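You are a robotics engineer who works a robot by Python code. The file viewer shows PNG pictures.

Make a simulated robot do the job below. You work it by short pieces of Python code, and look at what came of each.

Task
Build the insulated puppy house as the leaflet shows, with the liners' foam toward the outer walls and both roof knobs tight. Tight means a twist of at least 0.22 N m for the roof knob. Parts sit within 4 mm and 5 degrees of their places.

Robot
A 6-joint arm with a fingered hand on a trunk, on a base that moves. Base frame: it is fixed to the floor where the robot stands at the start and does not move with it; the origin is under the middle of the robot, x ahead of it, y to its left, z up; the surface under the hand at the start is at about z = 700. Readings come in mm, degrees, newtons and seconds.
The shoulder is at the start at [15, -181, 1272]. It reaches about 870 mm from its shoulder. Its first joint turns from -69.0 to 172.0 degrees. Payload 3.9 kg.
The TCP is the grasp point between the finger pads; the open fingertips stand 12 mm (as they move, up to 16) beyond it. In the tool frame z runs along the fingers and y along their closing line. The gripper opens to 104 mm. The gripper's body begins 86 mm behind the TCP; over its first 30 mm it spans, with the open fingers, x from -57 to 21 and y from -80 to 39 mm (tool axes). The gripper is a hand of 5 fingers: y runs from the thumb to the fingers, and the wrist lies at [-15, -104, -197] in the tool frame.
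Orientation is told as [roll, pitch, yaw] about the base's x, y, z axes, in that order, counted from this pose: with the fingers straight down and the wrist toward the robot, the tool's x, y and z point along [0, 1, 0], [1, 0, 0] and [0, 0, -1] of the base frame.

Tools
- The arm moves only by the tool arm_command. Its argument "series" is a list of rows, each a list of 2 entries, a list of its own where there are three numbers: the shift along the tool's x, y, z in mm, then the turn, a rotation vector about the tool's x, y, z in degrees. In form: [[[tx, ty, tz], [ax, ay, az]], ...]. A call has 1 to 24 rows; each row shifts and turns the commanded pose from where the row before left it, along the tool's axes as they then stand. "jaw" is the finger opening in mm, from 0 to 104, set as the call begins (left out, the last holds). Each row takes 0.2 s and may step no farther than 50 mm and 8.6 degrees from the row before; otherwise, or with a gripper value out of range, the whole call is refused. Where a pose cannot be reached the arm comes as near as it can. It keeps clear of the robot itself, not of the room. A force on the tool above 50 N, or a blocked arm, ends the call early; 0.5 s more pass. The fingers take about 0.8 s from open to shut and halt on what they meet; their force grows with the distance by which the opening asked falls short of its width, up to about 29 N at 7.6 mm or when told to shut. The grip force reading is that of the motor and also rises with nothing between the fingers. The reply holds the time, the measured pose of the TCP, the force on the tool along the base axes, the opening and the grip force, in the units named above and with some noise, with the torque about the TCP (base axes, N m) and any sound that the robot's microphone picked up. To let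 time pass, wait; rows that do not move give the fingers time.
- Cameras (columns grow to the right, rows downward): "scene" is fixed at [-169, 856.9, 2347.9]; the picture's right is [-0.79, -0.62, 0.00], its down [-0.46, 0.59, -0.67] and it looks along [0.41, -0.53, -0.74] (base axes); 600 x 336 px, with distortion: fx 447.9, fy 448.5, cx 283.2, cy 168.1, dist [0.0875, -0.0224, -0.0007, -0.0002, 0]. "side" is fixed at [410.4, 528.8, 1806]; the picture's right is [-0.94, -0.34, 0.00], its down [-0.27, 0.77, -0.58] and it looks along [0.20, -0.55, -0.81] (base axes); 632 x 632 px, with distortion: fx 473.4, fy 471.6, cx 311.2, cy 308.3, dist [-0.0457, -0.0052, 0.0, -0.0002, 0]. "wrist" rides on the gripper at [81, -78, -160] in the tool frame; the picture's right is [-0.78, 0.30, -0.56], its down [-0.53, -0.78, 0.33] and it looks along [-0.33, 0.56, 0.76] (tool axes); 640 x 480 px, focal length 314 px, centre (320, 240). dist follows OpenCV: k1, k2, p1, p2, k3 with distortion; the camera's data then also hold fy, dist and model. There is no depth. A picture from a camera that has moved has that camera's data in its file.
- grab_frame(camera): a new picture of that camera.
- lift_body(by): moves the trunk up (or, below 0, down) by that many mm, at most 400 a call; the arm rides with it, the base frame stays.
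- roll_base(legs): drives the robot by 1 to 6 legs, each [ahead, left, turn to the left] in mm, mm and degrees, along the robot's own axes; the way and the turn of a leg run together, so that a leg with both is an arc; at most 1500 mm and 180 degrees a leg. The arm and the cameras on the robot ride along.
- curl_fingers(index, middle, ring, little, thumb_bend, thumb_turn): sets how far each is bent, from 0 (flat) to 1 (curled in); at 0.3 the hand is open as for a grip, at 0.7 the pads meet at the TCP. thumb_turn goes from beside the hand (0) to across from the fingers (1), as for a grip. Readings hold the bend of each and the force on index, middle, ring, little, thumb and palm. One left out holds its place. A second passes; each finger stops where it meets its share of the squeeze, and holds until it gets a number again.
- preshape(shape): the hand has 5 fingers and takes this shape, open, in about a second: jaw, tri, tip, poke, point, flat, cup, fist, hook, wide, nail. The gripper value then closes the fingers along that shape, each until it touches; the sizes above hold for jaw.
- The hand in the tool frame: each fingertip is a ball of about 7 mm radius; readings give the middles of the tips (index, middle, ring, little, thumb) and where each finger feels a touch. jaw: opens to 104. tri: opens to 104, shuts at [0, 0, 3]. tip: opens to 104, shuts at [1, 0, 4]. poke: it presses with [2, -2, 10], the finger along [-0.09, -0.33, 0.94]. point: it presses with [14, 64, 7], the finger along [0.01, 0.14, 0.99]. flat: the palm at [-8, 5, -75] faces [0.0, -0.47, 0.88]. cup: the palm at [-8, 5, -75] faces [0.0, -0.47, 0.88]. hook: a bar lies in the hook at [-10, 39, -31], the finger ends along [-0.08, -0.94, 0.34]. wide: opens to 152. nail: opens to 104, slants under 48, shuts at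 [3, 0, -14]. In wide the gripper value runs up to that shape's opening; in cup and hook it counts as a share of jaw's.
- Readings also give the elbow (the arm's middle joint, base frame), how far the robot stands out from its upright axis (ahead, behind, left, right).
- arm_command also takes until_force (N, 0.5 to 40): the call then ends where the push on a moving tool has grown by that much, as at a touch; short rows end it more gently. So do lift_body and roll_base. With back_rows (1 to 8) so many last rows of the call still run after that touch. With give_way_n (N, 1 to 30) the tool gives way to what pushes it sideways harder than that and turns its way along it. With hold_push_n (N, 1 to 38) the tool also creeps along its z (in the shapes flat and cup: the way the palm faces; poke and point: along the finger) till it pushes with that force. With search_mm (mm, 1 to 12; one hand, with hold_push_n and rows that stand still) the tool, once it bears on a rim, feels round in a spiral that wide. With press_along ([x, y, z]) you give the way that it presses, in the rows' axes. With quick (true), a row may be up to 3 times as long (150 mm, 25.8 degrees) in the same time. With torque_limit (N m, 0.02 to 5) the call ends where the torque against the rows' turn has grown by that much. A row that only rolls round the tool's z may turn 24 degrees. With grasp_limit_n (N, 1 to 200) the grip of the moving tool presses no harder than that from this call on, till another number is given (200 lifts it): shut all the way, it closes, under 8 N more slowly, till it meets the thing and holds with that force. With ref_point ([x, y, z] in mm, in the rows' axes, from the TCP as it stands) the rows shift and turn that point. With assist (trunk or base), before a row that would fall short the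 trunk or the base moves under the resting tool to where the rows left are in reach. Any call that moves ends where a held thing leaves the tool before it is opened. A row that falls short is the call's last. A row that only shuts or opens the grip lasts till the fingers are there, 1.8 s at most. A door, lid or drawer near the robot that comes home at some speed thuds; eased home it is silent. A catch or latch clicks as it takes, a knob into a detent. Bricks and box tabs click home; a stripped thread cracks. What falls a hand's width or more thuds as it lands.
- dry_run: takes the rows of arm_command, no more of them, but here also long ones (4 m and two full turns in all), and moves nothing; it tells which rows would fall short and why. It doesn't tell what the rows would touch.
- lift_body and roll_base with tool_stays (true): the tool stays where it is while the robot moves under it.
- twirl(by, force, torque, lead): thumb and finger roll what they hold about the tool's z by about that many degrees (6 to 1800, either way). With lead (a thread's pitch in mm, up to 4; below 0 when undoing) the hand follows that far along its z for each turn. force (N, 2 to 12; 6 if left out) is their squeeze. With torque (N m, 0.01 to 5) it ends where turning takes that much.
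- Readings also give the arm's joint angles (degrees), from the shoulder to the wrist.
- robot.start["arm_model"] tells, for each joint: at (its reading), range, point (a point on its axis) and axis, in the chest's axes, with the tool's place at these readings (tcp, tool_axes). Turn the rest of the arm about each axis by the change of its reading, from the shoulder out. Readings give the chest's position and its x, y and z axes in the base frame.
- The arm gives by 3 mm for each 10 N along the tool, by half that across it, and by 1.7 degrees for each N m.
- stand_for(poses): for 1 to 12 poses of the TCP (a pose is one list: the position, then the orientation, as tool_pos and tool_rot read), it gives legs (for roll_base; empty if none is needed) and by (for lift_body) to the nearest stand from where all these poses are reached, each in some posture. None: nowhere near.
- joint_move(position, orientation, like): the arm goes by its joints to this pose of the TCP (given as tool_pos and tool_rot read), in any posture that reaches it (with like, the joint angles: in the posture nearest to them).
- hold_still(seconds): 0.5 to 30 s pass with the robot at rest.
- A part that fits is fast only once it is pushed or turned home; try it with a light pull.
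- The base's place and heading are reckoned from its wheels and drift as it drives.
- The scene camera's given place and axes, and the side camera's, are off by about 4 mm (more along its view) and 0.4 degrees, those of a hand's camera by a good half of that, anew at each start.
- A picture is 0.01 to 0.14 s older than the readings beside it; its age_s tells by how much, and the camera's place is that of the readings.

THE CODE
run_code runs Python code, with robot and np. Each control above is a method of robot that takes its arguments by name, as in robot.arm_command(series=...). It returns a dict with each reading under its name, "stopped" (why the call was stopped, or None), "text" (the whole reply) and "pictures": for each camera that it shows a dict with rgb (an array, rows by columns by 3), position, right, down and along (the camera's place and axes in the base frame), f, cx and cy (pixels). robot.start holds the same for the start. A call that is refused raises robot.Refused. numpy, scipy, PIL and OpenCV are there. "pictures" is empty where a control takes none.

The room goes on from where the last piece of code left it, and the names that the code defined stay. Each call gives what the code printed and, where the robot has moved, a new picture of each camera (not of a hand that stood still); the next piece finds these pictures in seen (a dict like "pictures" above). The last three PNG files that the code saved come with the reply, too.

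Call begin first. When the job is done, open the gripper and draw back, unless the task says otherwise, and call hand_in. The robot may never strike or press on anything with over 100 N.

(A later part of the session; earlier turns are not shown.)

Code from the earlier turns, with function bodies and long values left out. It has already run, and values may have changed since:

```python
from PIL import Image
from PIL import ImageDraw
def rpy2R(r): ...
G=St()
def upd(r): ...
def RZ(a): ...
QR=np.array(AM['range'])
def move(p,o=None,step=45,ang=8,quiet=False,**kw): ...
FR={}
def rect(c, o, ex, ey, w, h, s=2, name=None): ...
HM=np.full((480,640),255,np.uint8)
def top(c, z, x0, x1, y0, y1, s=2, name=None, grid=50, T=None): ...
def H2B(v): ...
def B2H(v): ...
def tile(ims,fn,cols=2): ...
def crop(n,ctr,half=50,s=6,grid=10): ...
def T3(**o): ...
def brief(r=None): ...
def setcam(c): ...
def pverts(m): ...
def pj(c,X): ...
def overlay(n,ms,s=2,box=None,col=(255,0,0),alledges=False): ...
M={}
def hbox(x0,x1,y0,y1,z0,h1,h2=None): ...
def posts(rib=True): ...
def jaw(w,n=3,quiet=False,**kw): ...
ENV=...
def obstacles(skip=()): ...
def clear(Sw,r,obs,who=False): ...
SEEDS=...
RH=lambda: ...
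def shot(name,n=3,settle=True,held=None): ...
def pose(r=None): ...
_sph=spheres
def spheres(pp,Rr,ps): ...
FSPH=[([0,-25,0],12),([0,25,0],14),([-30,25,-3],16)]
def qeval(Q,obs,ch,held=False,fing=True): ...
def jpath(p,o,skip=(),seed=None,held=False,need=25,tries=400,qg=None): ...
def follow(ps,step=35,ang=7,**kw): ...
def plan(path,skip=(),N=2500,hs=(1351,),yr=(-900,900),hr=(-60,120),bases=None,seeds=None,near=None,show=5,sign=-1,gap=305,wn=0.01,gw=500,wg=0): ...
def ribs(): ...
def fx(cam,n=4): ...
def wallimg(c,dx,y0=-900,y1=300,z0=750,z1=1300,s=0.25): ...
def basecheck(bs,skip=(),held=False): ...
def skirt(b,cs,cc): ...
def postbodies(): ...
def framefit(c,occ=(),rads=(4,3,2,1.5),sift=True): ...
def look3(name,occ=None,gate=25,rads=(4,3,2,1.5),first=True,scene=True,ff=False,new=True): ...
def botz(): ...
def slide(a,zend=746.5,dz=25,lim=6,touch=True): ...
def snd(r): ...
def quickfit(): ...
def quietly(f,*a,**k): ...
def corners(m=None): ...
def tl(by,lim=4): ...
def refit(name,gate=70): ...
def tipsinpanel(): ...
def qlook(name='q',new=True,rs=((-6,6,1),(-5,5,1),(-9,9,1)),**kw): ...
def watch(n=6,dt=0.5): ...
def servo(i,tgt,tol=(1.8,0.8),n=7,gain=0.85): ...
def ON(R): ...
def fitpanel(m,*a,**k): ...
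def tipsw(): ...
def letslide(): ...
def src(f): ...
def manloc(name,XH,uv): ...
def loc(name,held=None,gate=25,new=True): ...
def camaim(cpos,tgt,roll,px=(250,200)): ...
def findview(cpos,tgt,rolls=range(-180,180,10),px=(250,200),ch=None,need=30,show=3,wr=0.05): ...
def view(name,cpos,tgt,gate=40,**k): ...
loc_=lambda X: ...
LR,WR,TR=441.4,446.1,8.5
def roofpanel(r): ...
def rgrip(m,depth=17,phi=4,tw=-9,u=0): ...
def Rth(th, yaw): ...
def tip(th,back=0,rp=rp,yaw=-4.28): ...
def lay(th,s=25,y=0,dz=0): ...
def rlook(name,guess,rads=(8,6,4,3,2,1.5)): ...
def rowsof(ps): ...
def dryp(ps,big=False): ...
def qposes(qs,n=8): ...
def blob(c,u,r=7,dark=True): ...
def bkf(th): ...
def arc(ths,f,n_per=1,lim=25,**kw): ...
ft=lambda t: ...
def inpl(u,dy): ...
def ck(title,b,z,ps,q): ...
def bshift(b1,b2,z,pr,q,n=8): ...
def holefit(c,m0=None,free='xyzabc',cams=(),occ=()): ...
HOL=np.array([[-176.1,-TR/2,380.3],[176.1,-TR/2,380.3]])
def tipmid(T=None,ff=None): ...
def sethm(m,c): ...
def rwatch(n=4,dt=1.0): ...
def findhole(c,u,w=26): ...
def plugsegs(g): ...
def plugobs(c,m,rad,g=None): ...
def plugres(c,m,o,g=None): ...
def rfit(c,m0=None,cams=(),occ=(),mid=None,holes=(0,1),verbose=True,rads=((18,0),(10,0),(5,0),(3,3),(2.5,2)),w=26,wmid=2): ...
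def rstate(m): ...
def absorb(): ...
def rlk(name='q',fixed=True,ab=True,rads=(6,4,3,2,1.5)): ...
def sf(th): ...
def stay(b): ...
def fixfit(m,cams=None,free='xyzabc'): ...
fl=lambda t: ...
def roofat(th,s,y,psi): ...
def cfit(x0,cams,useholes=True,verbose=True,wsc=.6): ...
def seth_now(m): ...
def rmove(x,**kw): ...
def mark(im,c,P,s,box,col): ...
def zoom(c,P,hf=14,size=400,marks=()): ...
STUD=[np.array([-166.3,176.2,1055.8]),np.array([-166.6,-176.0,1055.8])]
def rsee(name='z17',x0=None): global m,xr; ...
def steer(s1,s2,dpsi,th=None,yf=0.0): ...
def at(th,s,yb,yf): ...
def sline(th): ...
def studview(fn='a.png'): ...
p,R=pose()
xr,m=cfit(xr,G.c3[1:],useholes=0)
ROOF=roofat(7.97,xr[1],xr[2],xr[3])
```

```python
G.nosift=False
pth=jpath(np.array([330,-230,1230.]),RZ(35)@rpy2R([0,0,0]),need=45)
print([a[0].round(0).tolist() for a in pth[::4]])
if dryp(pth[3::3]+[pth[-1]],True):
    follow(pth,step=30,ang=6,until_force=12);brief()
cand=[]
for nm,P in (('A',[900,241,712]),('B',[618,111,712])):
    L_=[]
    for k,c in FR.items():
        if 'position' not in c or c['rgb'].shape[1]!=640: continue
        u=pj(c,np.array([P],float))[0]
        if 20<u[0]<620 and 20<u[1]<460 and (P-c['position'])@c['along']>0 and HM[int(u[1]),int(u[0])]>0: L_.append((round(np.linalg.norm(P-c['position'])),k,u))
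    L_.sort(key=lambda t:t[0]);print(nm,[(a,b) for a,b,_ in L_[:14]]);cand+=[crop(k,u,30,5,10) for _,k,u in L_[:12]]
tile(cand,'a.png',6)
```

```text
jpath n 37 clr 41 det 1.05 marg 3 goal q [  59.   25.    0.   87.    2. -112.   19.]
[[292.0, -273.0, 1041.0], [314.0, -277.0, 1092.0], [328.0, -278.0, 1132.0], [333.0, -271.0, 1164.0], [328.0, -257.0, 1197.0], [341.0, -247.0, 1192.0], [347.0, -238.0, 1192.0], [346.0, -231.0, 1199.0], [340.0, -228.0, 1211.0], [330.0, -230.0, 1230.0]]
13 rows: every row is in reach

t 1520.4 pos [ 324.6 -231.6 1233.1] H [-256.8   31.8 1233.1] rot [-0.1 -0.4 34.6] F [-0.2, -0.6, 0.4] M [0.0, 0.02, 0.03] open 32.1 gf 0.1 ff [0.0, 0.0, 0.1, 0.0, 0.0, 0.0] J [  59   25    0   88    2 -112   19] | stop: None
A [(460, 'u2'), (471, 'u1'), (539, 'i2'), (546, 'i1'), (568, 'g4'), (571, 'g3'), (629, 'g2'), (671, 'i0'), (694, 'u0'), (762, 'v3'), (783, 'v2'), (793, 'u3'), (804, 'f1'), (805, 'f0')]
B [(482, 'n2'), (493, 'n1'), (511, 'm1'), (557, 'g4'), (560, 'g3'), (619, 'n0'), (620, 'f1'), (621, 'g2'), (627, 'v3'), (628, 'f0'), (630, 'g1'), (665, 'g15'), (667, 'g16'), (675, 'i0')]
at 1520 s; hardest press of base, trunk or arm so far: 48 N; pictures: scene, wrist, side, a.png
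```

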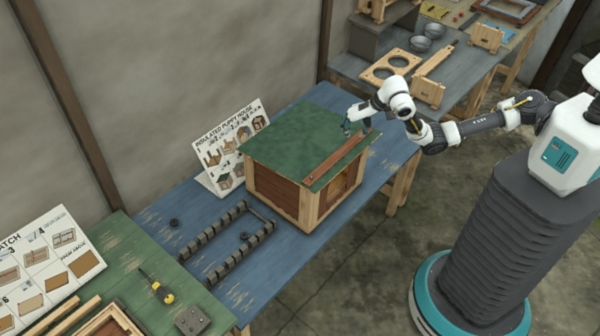

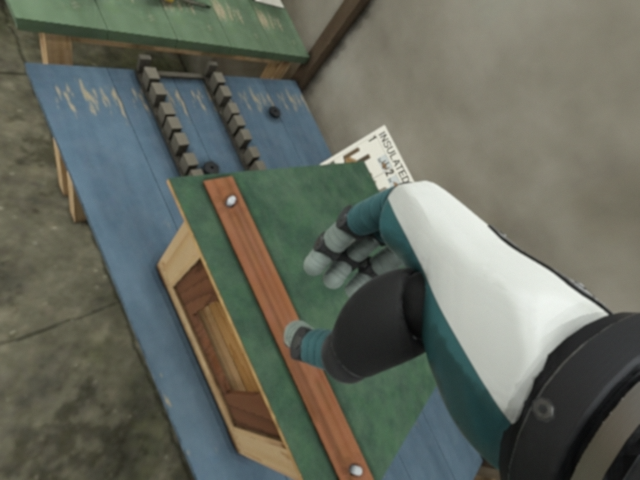

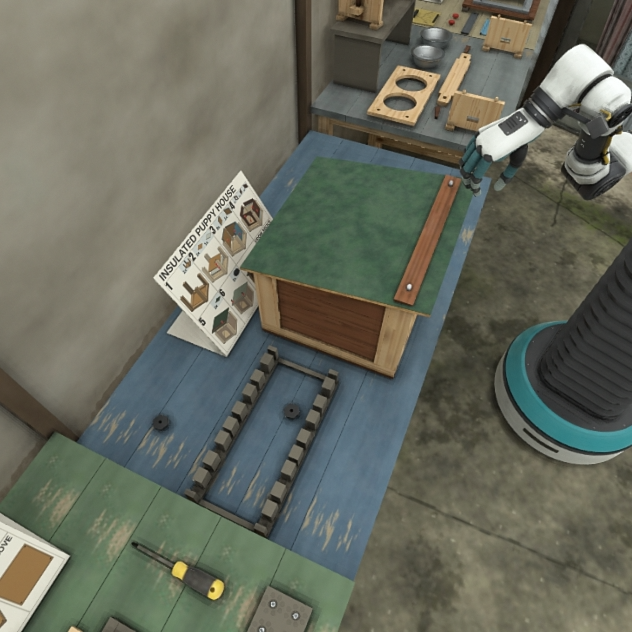

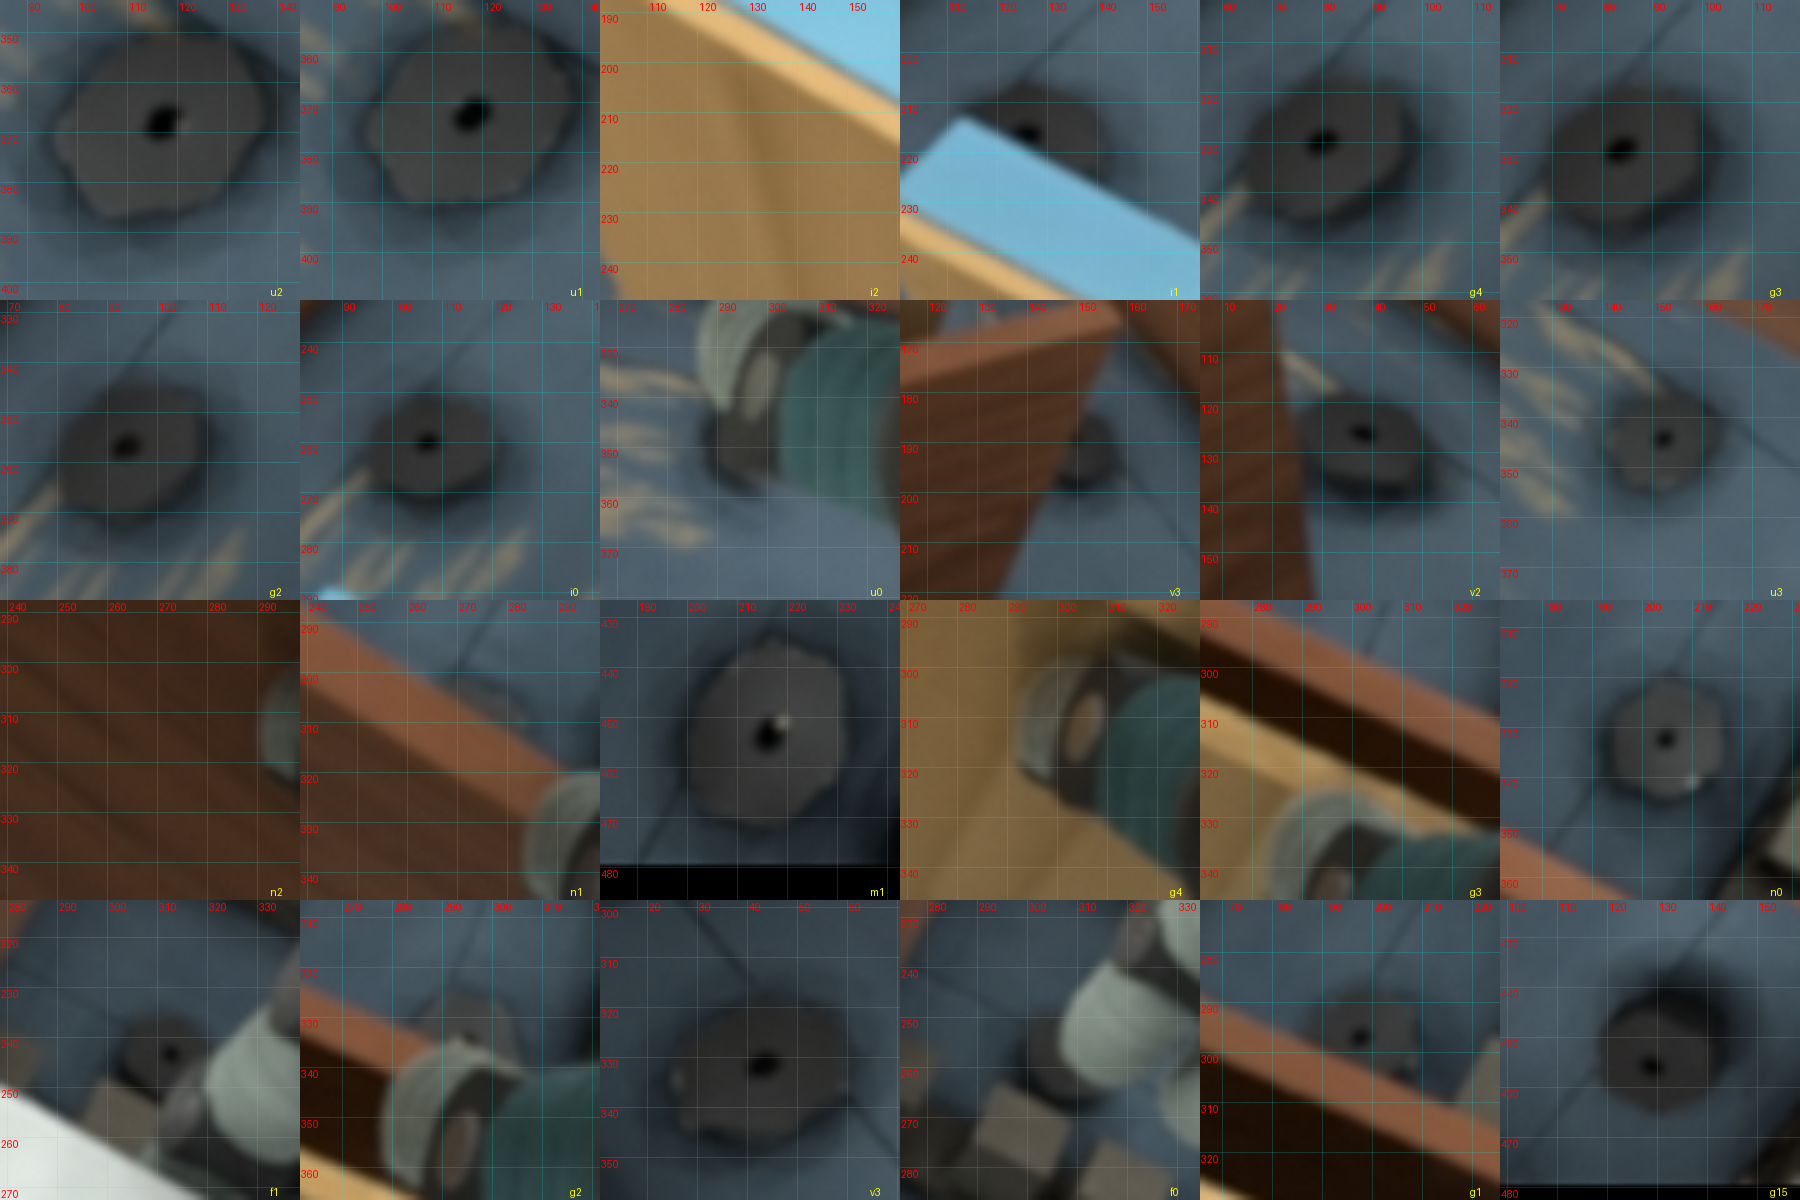

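```python
print(list(ENV.keys())); print(list(M.keys()))
print(ENV['rack'])
print(brief())
```

```text
['table', 'green', 'grey', 'wall', 'leaf', 'sill', 'rack', 'post0', 'post1', 'post2', 'post3', 'stud-1', 'stud1', 'wp1', 'wp2', 'greyit']
['foamF', 'linF', 'l3F', 'l2F', 'doorF', 'brF', 'bRF', 'bLF', 'roofF', 'batten']
{'p': array([640., 180., 700.]), 'R': array([[ 1. ,  0.1,  0. ],
       [-0.1,  1. , -0. ],
       [-0. ,  0. ,  1. ]]), 'd': array([190., 440.,  55.,  55.])}
t 1520.4 pos [ 324.6 -231.6 1233.1] H [-256.8   31.8 1233.1] rot [-0.1 -0.4 34.6] F [-0.2, -0.6, 0.4] M [0.0, 0.02, 0.03] open 32.1 gf 0.1 ff [0.0, 0.0, 0.1, 0.0, 0.0, 0.0] J [  59   25    0   88    2 -112   19] | stop: None
None
at 1520 s; hardest press of base, trunk or arm so far: 48 N; pictures: none, as the robot has not moved
```

```python
KA=T3(u1=(118,372.5),u2=(117,368),g4=(80,330),g3=(83.5,329.5),v2=(37,126.5))
KB=T3(m1=(214,453.5),n0=(205,332),v3=(43.5,331),g15=(129,456))
tile([crop('u1',(118,372),25,8),crop('g4',(80,330),25,8),crop('m1',(214,453),25,8),crop('n0',(205,332),25,8),crop('v3',(43,331),25,8),crop('g15',(129,456),25,8)],'a.png',3)
c=fx('side');Image.fromarray(c['rgb']).resize((1264,1264),Image.BICUBIC).save('b.png')
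Image.fromarray(FR['m1']['rgb']).resize((1280,960),Image.BICUBIC).save('c.png')
```

```text
[906.8 243.3 716.8] H [290.2 546.9 716.8] res [1.5 1.2 1.3 0.3 1.1]
[617.7 106.6 718.5] H [ 11.5 389.9 718.5] res [2.2 0.6 0.2 1.9]
at 1520 s; hardest press of base, trunk or arm so far: 48 N; pictures: a.png, b.png, c.png
```

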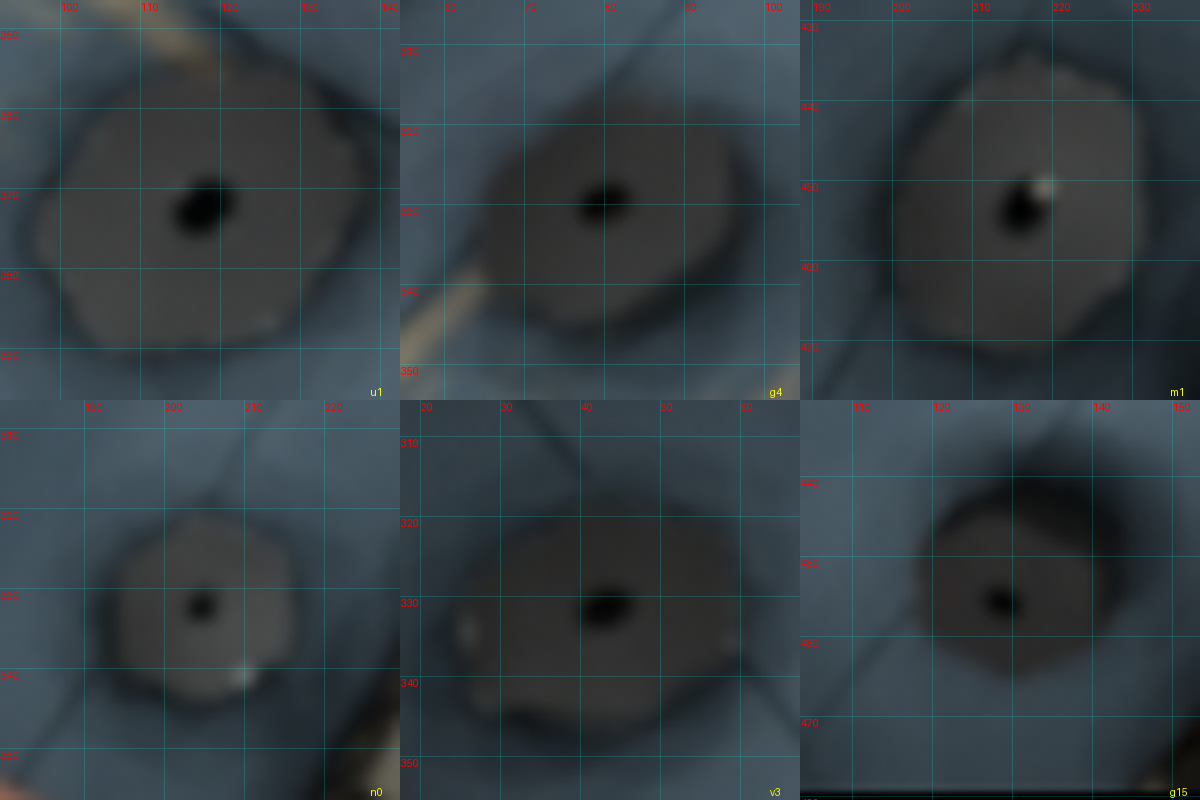

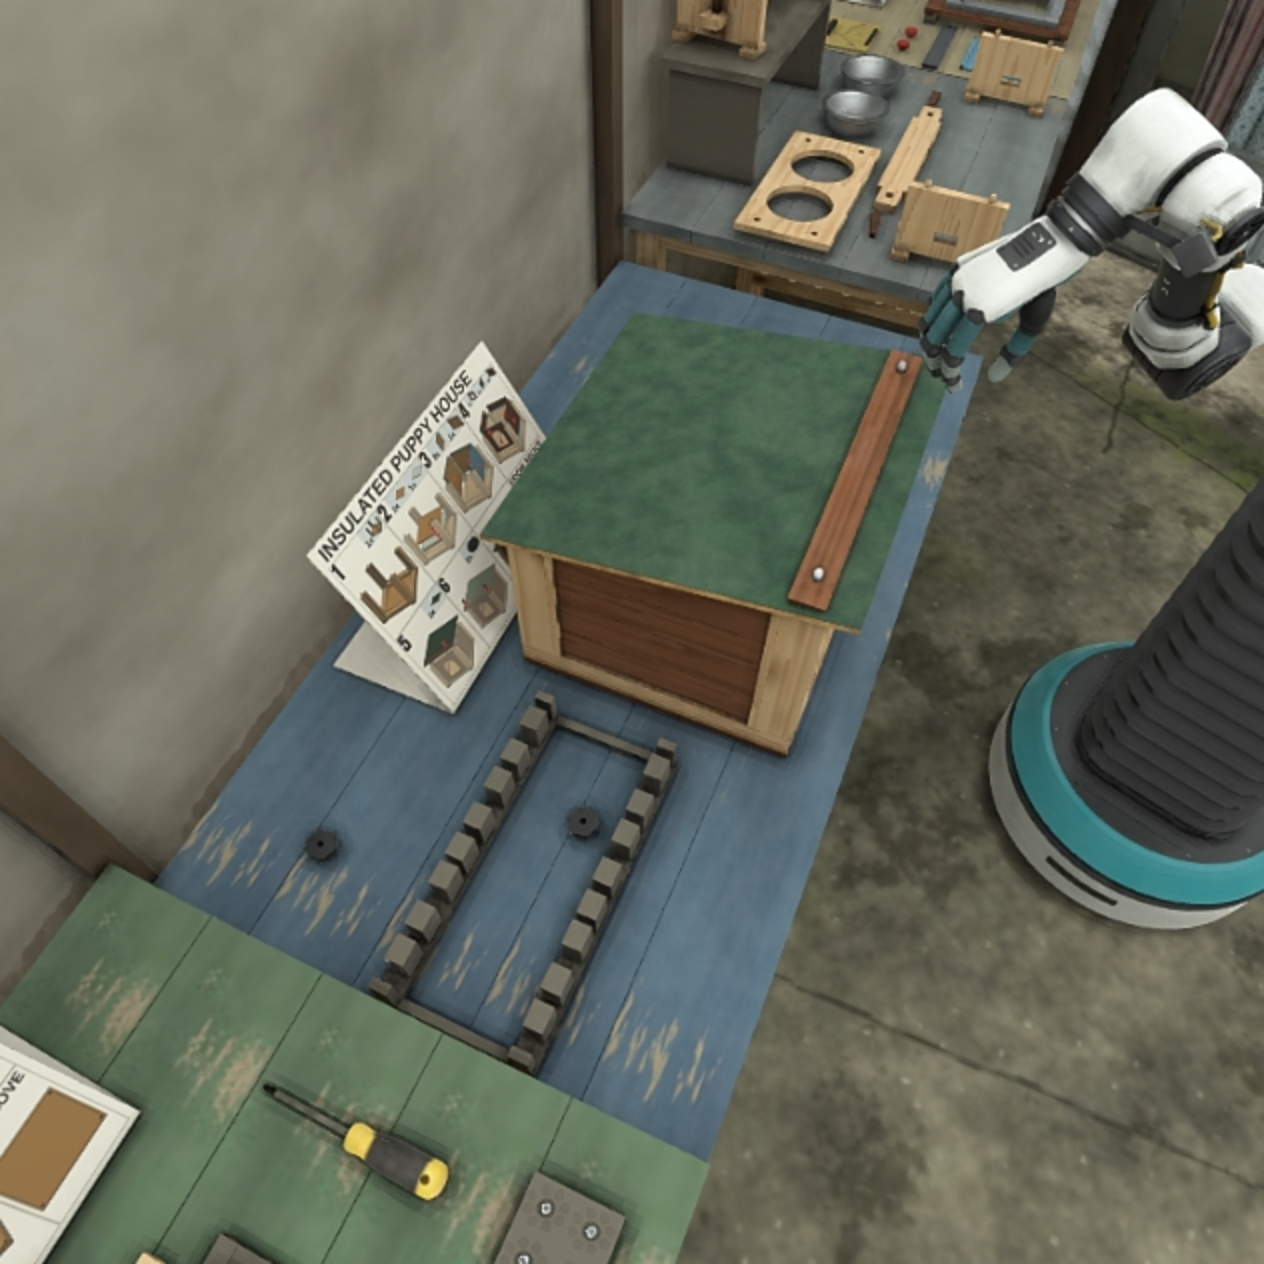

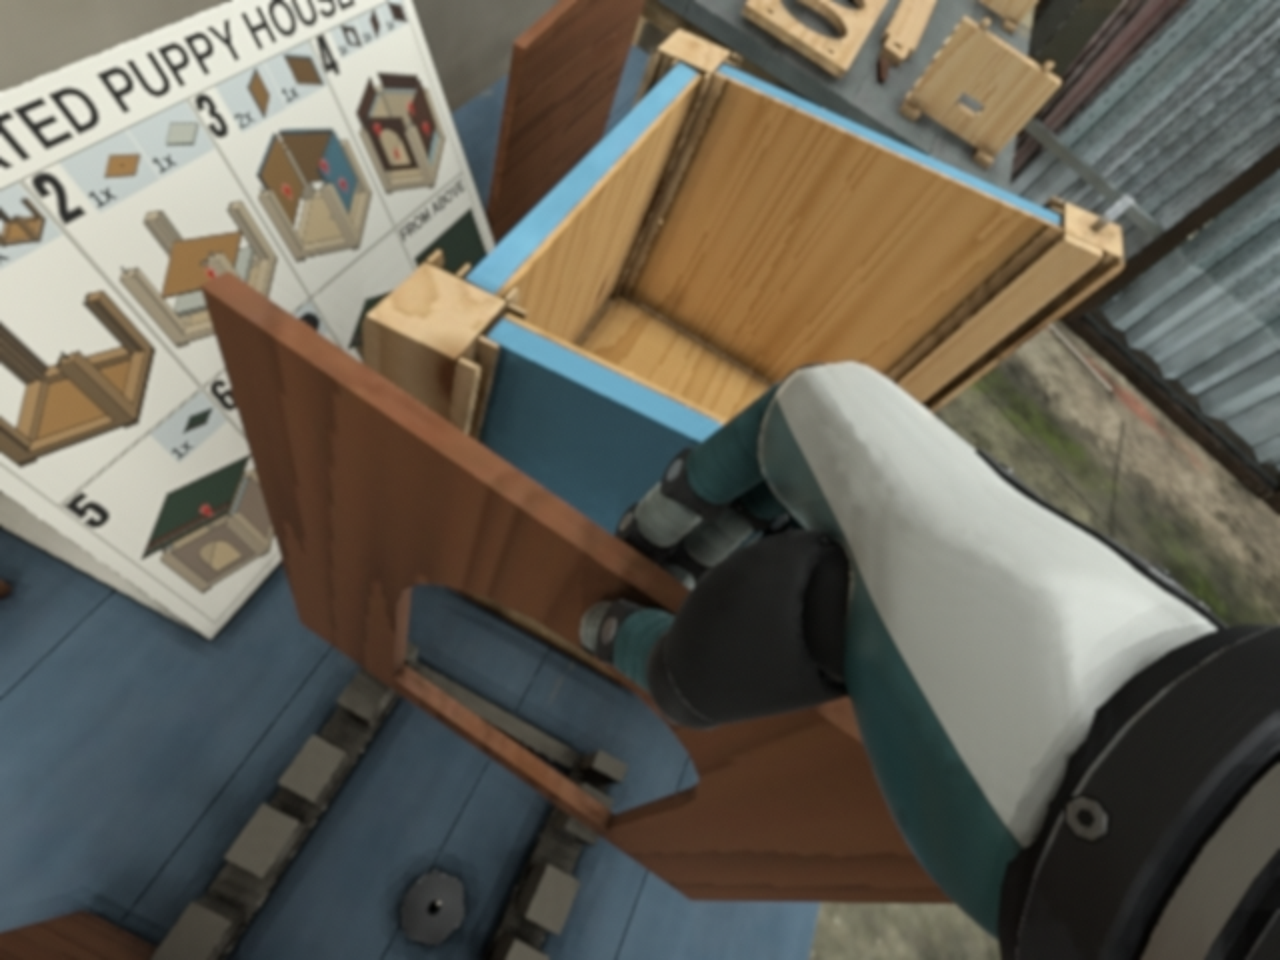

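```python
r=upd(robot.preshape(shape='tip'));print(r['text'][:1500])
r=jaw(56,5);print(r['text'][:1200])
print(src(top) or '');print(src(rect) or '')
c=fx('side');im1=crop(c,(490,160),60,6,20)
Image.fromarray(G.r['pictures']['wrist']['rgb']).save('b.png') if G.r['pictures'] else None
im1.save('a.png')
print(list(G.r.keys()))
```

```text
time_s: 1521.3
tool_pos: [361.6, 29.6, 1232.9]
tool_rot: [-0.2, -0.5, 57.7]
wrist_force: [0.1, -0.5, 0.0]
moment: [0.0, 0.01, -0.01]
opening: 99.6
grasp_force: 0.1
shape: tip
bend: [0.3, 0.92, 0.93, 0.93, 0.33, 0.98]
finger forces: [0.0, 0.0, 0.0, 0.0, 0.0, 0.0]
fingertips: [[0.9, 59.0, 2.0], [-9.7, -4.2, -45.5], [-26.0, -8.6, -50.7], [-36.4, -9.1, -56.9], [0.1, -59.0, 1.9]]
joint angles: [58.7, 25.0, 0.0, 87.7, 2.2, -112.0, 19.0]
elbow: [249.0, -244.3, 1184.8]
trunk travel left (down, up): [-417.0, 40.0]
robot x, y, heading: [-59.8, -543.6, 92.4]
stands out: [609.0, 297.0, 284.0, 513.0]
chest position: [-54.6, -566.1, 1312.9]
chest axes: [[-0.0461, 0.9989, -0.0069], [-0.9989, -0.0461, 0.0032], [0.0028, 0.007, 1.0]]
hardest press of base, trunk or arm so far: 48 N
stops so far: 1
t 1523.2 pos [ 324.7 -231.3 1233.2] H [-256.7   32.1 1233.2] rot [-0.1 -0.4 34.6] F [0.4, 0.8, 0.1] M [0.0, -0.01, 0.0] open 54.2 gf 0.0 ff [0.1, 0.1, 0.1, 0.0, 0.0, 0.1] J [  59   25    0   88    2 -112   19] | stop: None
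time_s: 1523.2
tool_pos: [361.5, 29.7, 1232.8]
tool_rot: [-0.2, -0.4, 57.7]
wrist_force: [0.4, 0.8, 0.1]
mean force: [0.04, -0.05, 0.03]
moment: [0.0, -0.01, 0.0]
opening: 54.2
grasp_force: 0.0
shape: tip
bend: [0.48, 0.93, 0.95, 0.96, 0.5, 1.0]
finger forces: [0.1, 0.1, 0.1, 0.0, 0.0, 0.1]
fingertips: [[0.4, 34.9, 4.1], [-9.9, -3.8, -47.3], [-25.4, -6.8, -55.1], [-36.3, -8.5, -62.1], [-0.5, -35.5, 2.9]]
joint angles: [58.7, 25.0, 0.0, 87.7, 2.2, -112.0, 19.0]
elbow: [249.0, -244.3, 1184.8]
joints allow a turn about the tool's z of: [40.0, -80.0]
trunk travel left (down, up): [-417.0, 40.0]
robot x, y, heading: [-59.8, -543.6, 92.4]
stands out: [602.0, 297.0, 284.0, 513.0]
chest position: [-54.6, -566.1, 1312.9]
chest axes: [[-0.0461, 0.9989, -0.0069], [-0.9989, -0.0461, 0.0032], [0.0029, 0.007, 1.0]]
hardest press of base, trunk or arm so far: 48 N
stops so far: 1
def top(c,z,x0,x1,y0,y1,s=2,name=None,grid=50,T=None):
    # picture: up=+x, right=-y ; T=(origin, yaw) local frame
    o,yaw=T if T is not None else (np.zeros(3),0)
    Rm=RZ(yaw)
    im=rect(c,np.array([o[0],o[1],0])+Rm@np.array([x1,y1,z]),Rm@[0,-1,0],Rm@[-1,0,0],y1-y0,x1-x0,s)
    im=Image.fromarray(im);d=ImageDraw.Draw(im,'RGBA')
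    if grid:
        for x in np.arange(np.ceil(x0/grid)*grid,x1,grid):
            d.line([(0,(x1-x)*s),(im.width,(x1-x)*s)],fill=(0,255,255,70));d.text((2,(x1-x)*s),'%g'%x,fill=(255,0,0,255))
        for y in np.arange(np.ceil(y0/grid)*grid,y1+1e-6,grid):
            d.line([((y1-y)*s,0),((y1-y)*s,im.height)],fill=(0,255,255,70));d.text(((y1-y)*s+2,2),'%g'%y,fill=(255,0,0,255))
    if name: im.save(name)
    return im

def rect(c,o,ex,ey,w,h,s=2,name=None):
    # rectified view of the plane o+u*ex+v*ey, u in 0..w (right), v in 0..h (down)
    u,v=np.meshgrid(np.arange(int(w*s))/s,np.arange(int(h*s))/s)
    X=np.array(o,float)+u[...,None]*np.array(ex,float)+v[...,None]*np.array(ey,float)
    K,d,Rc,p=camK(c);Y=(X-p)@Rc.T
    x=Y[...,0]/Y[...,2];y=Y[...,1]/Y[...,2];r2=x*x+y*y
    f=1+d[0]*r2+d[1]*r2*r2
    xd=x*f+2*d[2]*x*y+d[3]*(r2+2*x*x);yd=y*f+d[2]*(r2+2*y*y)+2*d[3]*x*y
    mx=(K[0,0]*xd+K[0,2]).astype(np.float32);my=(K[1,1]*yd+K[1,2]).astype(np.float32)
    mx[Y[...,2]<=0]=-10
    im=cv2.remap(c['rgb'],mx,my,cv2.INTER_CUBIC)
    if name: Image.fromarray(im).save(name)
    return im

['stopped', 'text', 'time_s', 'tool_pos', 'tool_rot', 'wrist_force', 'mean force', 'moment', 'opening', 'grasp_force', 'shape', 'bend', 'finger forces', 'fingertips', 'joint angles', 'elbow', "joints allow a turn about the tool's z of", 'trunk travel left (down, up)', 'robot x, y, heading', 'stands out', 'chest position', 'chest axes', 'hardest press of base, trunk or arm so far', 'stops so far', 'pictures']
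at 1523 s; hardest press of base, trunk or arm so far: 48 N; pictures: scene, wrist, side, a.png
```

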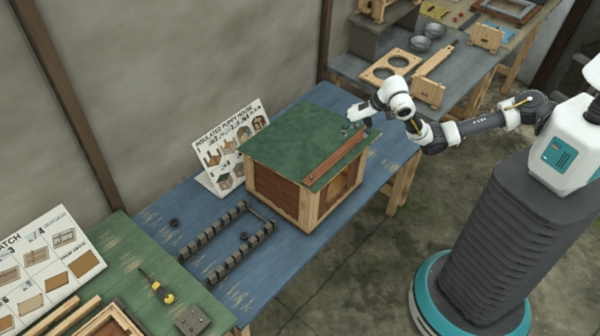

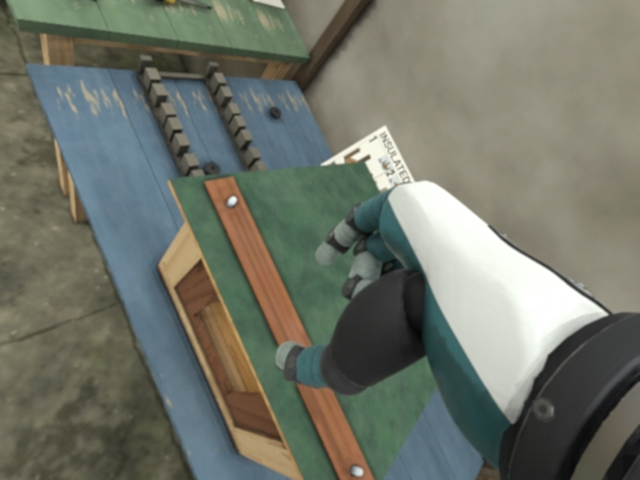

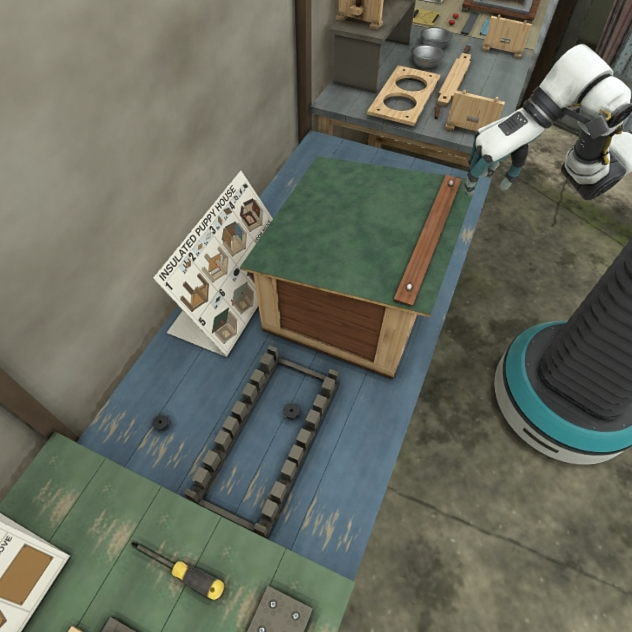

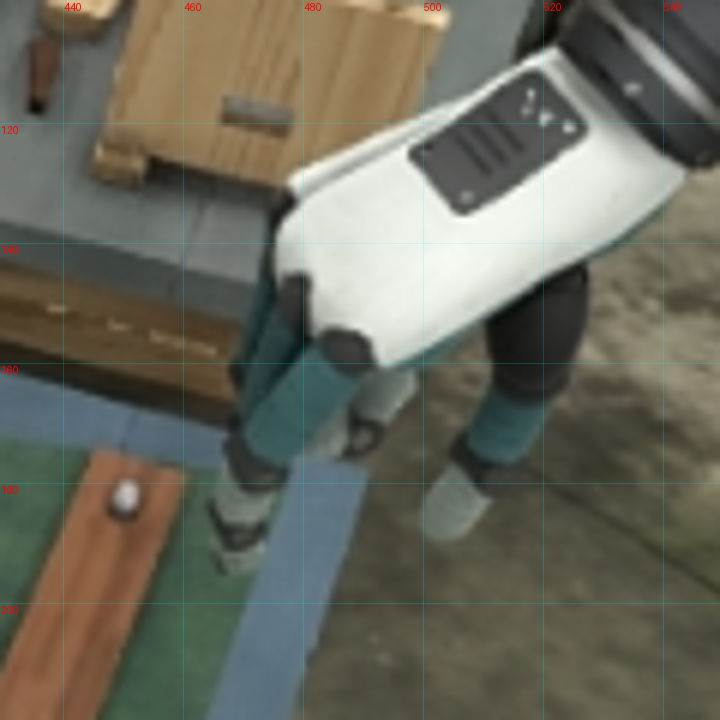

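```python
c=fx('side',6)
tile([top(c,755,500,800,-80,280,2,grid=20),top(c,700,500,800,-80,280,2,grid=20),top(FR['m1'],755,500,800,-80,280,2,grid=20),top(FR['n0'],755,500,800,-80,280,2,grid=20)],'a.png',2)
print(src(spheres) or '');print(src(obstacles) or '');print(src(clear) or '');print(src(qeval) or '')
print(SEEDS, QR)
```

```text
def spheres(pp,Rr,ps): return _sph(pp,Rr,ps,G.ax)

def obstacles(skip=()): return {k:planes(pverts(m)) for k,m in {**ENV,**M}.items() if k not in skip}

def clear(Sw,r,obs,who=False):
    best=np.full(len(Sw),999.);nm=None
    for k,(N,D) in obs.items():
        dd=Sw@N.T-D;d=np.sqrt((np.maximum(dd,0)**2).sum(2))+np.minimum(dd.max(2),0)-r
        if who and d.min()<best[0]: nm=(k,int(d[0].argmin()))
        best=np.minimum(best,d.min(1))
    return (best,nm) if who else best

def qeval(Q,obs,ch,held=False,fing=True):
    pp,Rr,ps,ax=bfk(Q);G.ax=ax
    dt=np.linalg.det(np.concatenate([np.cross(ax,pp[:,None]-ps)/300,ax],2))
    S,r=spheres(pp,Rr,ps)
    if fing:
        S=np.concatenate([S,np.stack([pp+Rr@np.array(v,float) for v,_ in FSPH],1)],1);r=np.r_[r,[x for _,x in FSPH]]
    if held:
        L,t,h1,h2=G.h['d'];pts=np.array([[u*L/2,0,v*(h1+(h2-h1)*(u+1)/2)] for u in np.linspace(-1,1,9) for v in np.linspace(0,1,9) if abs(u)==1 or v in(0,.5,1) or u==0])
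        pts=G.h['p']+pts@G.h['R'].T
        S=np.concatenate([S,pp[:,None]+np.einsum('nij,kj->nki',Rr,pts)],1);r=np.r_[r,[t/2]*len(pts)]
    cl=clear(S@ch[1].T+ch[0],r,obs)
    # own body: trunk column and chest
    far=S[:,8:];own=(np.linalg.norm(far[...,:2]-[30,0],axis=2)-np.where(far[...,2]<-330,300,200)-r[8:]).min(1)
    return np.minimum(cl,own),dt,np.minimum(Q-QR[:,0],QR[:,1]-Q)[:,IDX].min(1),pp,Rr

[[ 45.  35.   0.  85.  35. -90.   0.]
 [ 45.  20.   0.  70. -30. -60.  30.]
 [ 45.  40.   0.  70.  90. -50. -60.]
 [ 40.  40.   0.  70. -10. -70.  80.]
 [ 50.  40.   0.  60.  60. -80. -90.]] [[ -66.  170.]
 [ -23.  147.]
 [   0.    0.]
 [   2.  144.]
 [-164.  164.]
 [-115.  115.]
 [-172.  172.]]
at 1523 s; hardest press of base, trunk or arm so far: 48 N; pictures: a.png
```

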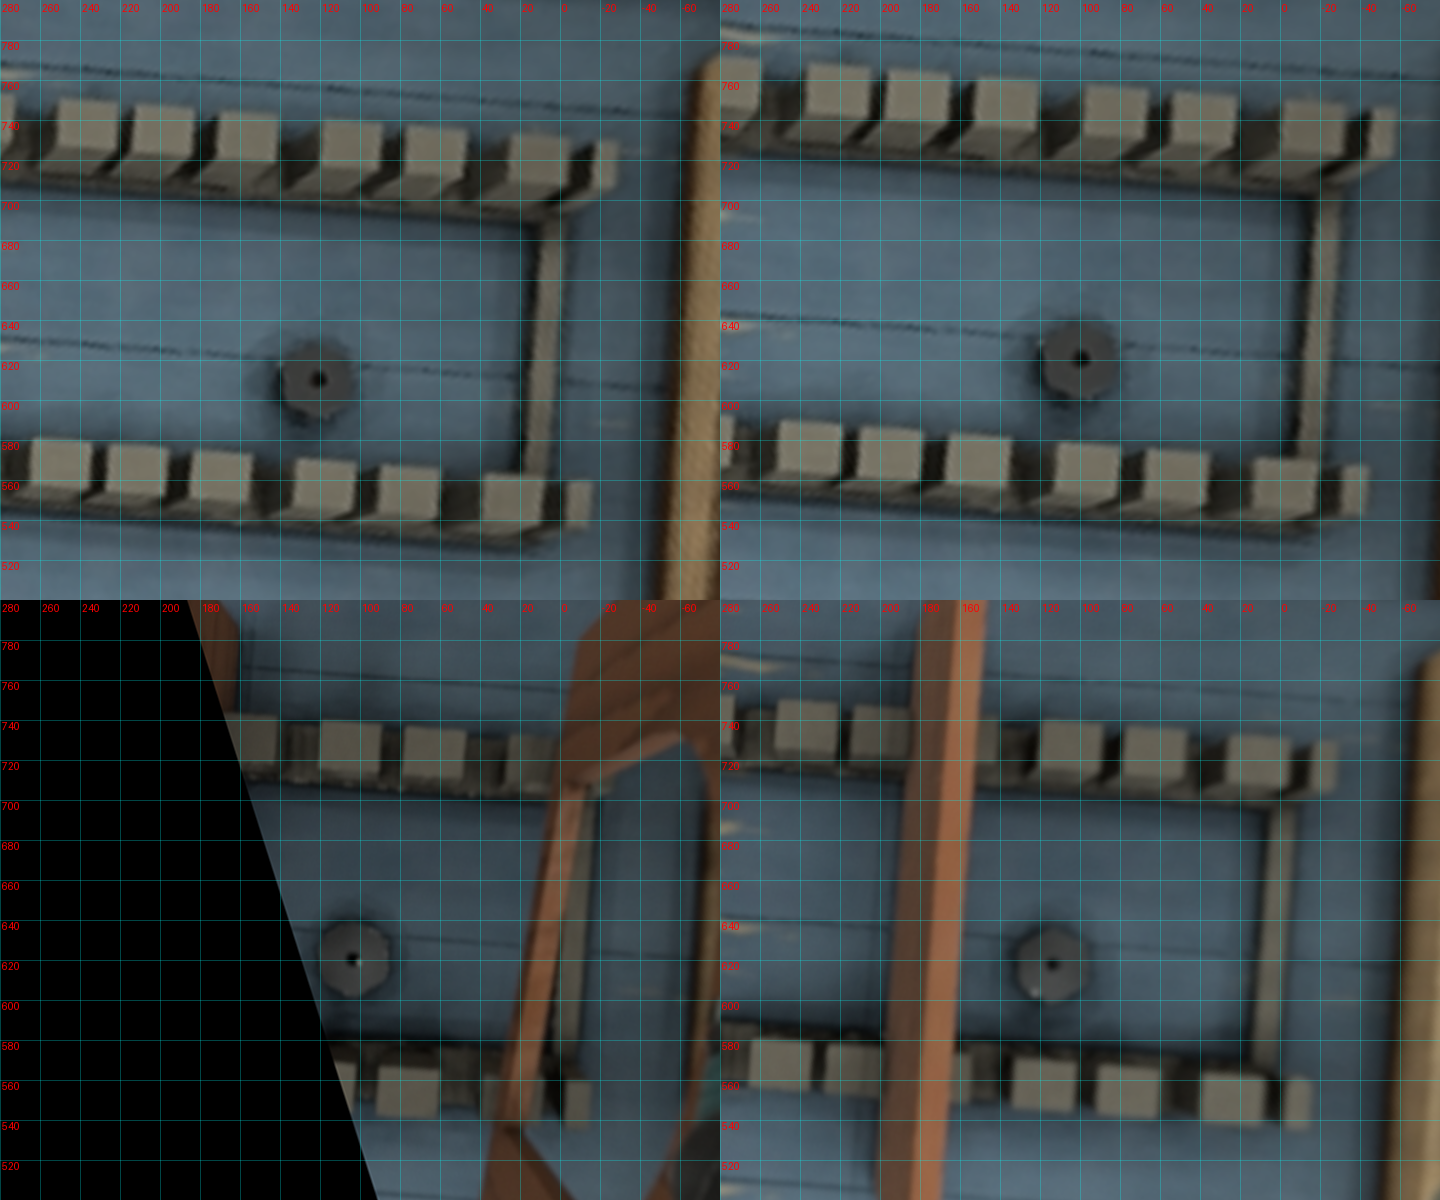

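```python
Rr_=RZ(-4.2)
ENV['rackbox']=ENV.pop('rack') if 'rack' in ENV else ENV.get('rackbox')
RACKBOX=ENV.pop('rackbox')
# d = [L(x), t(y), h1, h2]
ENV['railF']=dict(p=np.array([565.,195,700]),R=Rr_,d=np.array([30.,440,55,55]))
ENV['railB']=dict(p=np.array([733.,183,700]),R=Rr_,d=np.array([30.,440,55,55]))
c=fx('side',2);im=top(c,755,500,800,-80,440,2,grid=20);d=ImageDraw.Draw(im)
for k in('railF','railB'):
    V=pverts(ENV[k]);V=V[V[:,2]>750]
    for v in V: d.ellipse([((440-v[1])*2-3,(800-v[0])*2-3),((440-v[1])*2+3,(800-v[0])*2+3)],outline=(255,0,0))
im.save('a.png')
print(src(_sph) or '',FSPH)
KB=np.array([617.5,106.,717]);KA=np.array([906.8,243.3,717])
for yaw in(-45,-60,-75,-90):
    print('B yaw',yaw);plan([(KB+[0,0,150],(0,0,yaw)),(KB+[0,0,-4],(0,0,yaw))],N=1500,hs=(1100,1200,1300),yr=(-300,900),hr=(-90,120),show=2,gap=250,gw=400)
```

```text
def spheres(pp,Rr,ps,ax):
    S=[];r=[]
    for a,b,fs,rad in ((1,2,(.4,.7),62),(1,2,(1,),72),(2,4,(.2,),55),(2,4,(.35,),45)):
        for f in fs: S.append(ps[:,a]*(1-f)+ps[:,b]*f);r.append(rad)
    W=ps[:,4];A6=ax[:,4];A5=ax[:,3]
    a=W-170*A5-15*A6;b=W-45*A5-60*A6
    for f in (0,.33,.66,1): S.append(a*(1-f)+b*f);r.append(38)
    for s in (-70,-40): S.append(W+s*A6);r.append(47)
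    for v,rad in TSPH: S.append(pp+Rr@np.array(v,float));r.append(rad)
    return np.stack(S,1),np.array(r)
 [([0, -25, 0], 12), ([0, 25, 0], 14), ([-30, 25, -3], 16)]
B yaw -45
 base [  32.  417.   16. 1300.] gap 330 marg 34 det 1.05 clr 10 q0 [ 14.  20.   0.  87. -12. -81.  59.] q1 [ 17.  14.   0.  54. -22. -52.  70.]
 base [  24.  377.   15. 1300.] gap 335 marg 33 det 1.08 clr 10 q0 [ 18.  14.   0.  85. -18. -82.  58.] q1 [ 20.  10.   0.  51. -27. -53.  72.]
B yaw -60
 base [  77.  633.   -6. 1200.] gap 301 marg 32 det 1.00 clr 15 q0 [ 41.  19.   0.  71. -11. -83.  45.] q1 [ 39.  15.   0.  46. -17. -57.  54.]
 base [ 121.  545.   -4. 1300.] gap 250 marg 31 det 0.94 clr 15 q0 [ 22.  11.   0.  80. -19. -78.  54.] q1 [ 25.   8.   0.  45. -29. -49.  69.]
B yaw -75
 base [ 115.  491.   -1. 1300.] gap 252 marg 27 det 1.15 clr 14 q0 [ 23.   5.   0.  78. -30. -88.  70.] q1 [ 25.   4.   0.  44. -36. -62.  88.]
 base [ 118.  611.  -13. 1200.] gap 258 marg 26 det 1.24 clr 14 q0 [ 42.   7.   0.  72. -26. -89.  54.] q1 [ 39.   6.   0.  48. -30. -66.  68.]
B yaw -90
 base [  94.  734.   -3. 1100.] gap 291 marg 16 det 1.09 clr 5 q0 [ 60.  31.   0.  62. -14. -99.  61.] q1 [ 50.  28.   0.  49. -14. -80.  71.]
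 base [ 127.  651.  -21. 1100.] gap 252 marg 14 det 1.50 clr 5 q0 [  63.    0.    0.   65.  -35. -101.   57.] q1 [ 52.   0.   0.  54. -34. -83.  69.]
at 1523 s; hardest press of base, trunk or arm so far: 48 N; pictures: a.png
```

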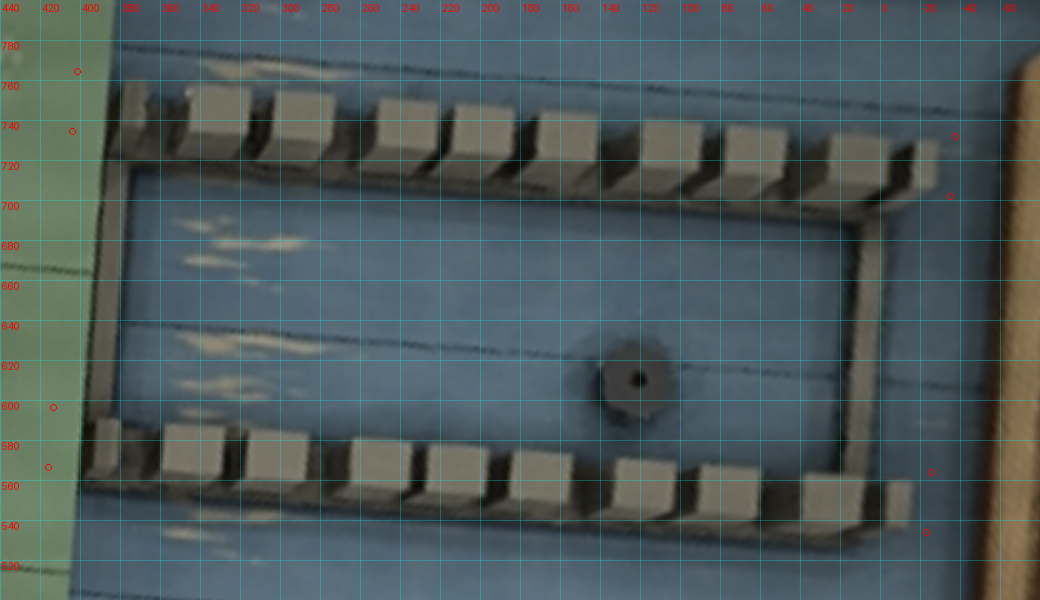

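```python
print(STUD)
for yaw in(0,20,-20):
    print('A yaw',yaw);plan([(KA+[0,0,150],(0,0,yaw)),(KA+[0,0,-4],(0,0,yaw))],N=2000,hs=(1100,1200,1300),yr=(-300,900),hr=(-60,120),show=2,gap=245,gw=200)
SK_=('stud-1','stud1','batten')
for i,S in enumerate(STUD):
  S=np.array(S)
  for y0,y1 in((60,-40),(30,-70),(90,-10)):
    print('stud',i,y0,y1);plan([(S+[0,0,60],(0,0,(y0+y1)/2)),(S,(0,0,y0)),(S,(0,0,y1))],skip=SK_,N=1500,hs=(1300,1340),yr=(-900,700),hr=(-60,120),show=2,gap=260,gw=450)
```

```text
[array([-166.3,  176.2, 1055.8]), array([-166.6, -176. , 1055.8])]
A yaw 0
 base [ 121.  482.   22. 1100.] gap 245 marg 31 det 1.01 clr 32 q0 [ 58.  32.   0.  70.  18. -84.   9.] q1 [ 48.  28.   0.  58.  17. -63.   9.]
 base [ 119.  456.   21. 1100.] gap 245 marg 31 det 1.06 clr 32 q0 [ 60.  26.   0.  69.  13. -84.   9.] q1 [ 51.  23.   0.  57.  12. -63.   9.]
A yaw 20
 base [  91.  242.   31. 1100.] gap 258 marg 33 det 0.97 clr 32 q0 [ 66.  19.   0.  62.  11. -82.   1.] q1 [ 58.  17.   0.  48.  12. -60.  -0.]
 base [ 111.  350.   20. 1100.] gap 245 marg 32 det 1.00 clr 32 q0 [ 67.  16.   0.  62.  15. -83.  -7.] q1 [ 59.  14.   0.  48.  16. -62. -11.]
A yaw -20
 base [ 118.  448.   18. 1100.] gap 246 marg 31 det 1.06 clr 32 q0 [ 66.  15.   0.  60.  -8. -84.  26.] q1 [ 57.  14.   0.  47.  -9. -62.  32.]
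 base [  89.  340.   27. 1100.] gap 267 marg 31 det 0.99 clr 32 q0 [ 67.  17.   0.  57. -12. -84.  34.] q1 [ 58.  15.   0.  43. -14. -63.  42.]
stud 0 60 -40
none at 13 of 15 [-166.3  176.2 1055.8]
stud 0 30 -70
none at 1 of 15 [-166.3  176.2 1103.8]
stud 0 90 -10
 base [-408. -492.   99. 1340.] gap 702 marg 14 det 0.57 clr 475 q0 [ 52.   3.   0.  69. -29. -97.  48.] q1 [  71.    0.    0.   18.  -35. -100.  106.]
 base [-385. -531.  110. 1300.] gap 677 marg 9 det 0.64 clr 433 q0 [  56.   15.    0.   69.  -24. -103.   50.] q1 [  73.   11.    0.   21.  -33. -105.  104.]
stud 1 60 -40
none at 14 of 15 [-166.6 -176.  1055.8]
stud 1 30 -70
 base [-232.  547.  -40. 1340.] gap 603 marg 9 det 0.22 clr 469 q0 [ 34.  53.   0.  85.  65. -86. -22.] q1 [ 23.  41.   0.  94.  23. -84.  29.]
 base [-231.  497.  -43. 1340.] gap 598 marg 5 det 0.65 clr 469 q0 [ 28.  52.   0.  98.  65. -87. -13.] q1 [ 21.  35.   0. 104.  18. -90.  30.]
stud 1 90 -10
none at end
at 1523 s; hardest press of base, trunk or arm so far: 48 N; pictures: none, as the robot has not moved
```

```python
SW=[H2B(np.array(s)) for s in STUD];print(SW)
for i,S in enumerate(SW):
  for y0,y1 in((60,-40),(30,-70),(90,-10),(60,-70)):
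    print('stud',i,y0,y1);plan([(S+[0,0,60],(0,0,(y0+y1)/2)),(S,(0,0,y0)),(S,(0,0,y1))],skip=SK_,N=1500,hs=(1300,1340),yr=(-900,700),hr=(-60,120),show=2,gap=260,gw=450)
```

```text
[array([ 425.2,  -93.9, 1055.8]), array([ 399.8, -445.2, 1055.8])]
stud 0 60 -40
 base [-356. -221.   52. 1300.] gap 671 marg 21 det 0.93 clr 39 q0 [ 52.  31.   0.  72.   5. -92.  25.] q1 [ 61.  20.   0.  43. -26. -94.  71.]
 base [-290. -178.   31. 1340.] gap 608 marg 19 det 1.31 clr 39 q0 [ 52.   3.   0.  72. -10. -89.  16.] q1 [ 58.  -4.   0.  44. -38. -90.  70.]
stud 0 30 -70
 base [-152.  384.   -6. 1340.] gap 512 marg 26 det 0.99 clr 37 q0 [ 48.  21.   0.  77.  12. -89.   7.] q1 [ 50.  10.   0.  59. -24. -88.  54.]
 base [ -78.  437.  -16. 1340.] gap 442 marg 24 det 0.99 clr 37 q0 [ 49.  18.   0.  79.  15. -90.  -0.] q1 [ 48.   7.   0.  65. -23. -87.  46.]
stud 0 90 -10
 base [-291. -314.   50. 1340.] gap 599 marg 27 det 0.91 clr 39 q0 [ 49.  21.   0.  76.  14. -88.   3.] q1 [ 50.   9.   0.  60. -23. -87.  51.]
 base [-222. -553.   80. 1340.] gap 512 marg 25 det 0.85 clr 39 q0 [ 46.  34.   0.  73.  10. -87.  24.] q1 [ 55.  22.   0.  45. -23. -90.  70.]
stud 0 60 -70
 base [-324.   68.   24. 1340.] gap 660 marg 24 det 0.76 clr 37 q0 [ 49.  22.   0.  73.   4. -88.  18.] q1 [ 64.  11.   0.  32. -32. -91.  83.]
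 base [-288.  141.   19. 1340.] gap 629 marg 20 det 0.86 clr 37 q0 [ 45.  25.   0.  80.  11. -90.  15.] q1 [ 55.  12.   0.  49. -30. -95.  75.]
stud 1 60 -40
 base [-326. -176.   24. 1340.] gap 644 marg 26 det 0.62 clr 39 q0 [ 39.  44.   0.  80.  35. -85.   6.] q1 [ 40.  28.   0.  71.  -7. -89.  49.]
 base [-313. -286.   12. 1300.] gap 623 marg 21 det 0.99 clr 39 q0 [ 58.   7.   0.  72.   6. -92.  -1.] q1 [ 56.  -2.   0.  57. -30. -88.  47.]
stud 1 30 -70
 base [-163.   42.   -7. 1340.] gap 497 marg 25 det 1.01 clr 37 q0 [ 48.  21.   0.  78.  13. -90.   6.] q1 [ 49.  10.   0.  61. -24. -89.  53.]
 base [-348.  -99.   23. 1340.] gap 672 marg 31 det 0.59 clr 37 q0 [ 48.  39.   0.  65.  13. -83.  23.] q1 [ 60.  27.   0.  33. -22. -83.  71.]
stud 1 90 -10
 base [-263. -761.   55. 1340.] gap 538 marg 25 det 1.15 clr 39 q0 [ 50.  14.   0.  77.   4. -90.   9.] q1 [ 52.   4.   0.  56. -30. -89.  58.]
 base [-314. -804.   69. 1300.] gap 586 marg 24 det 0.75 clr 39 q0 [ 53.  34.   0.  71.  15. -89.  13.] q1 [ 57.  22.   0.  51. -21. -91.  59.]
stud 1 60 -70
 base [-362. -363.   29. 1300.] gap 666 marg 20 det 0.78 clr 37 q0 [ 55.  19.   0.  71.  -2. -93.  21.] q1 [ 71.   9.   0.  25. -34. -95.  87.]
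 base [-256. -233.    5. 1340.] gap 570 marg 16 det 1.21 clr 37 q0 [ 48.   2.   0.  82.  -4. -93.   7.] q1 [ 54.  -7.   0.  50. -41. -95.  73.]
at 1523 s; hardest press of base, trunk or arm so far: 48 N; pictures: none, as the robot has not moved
```

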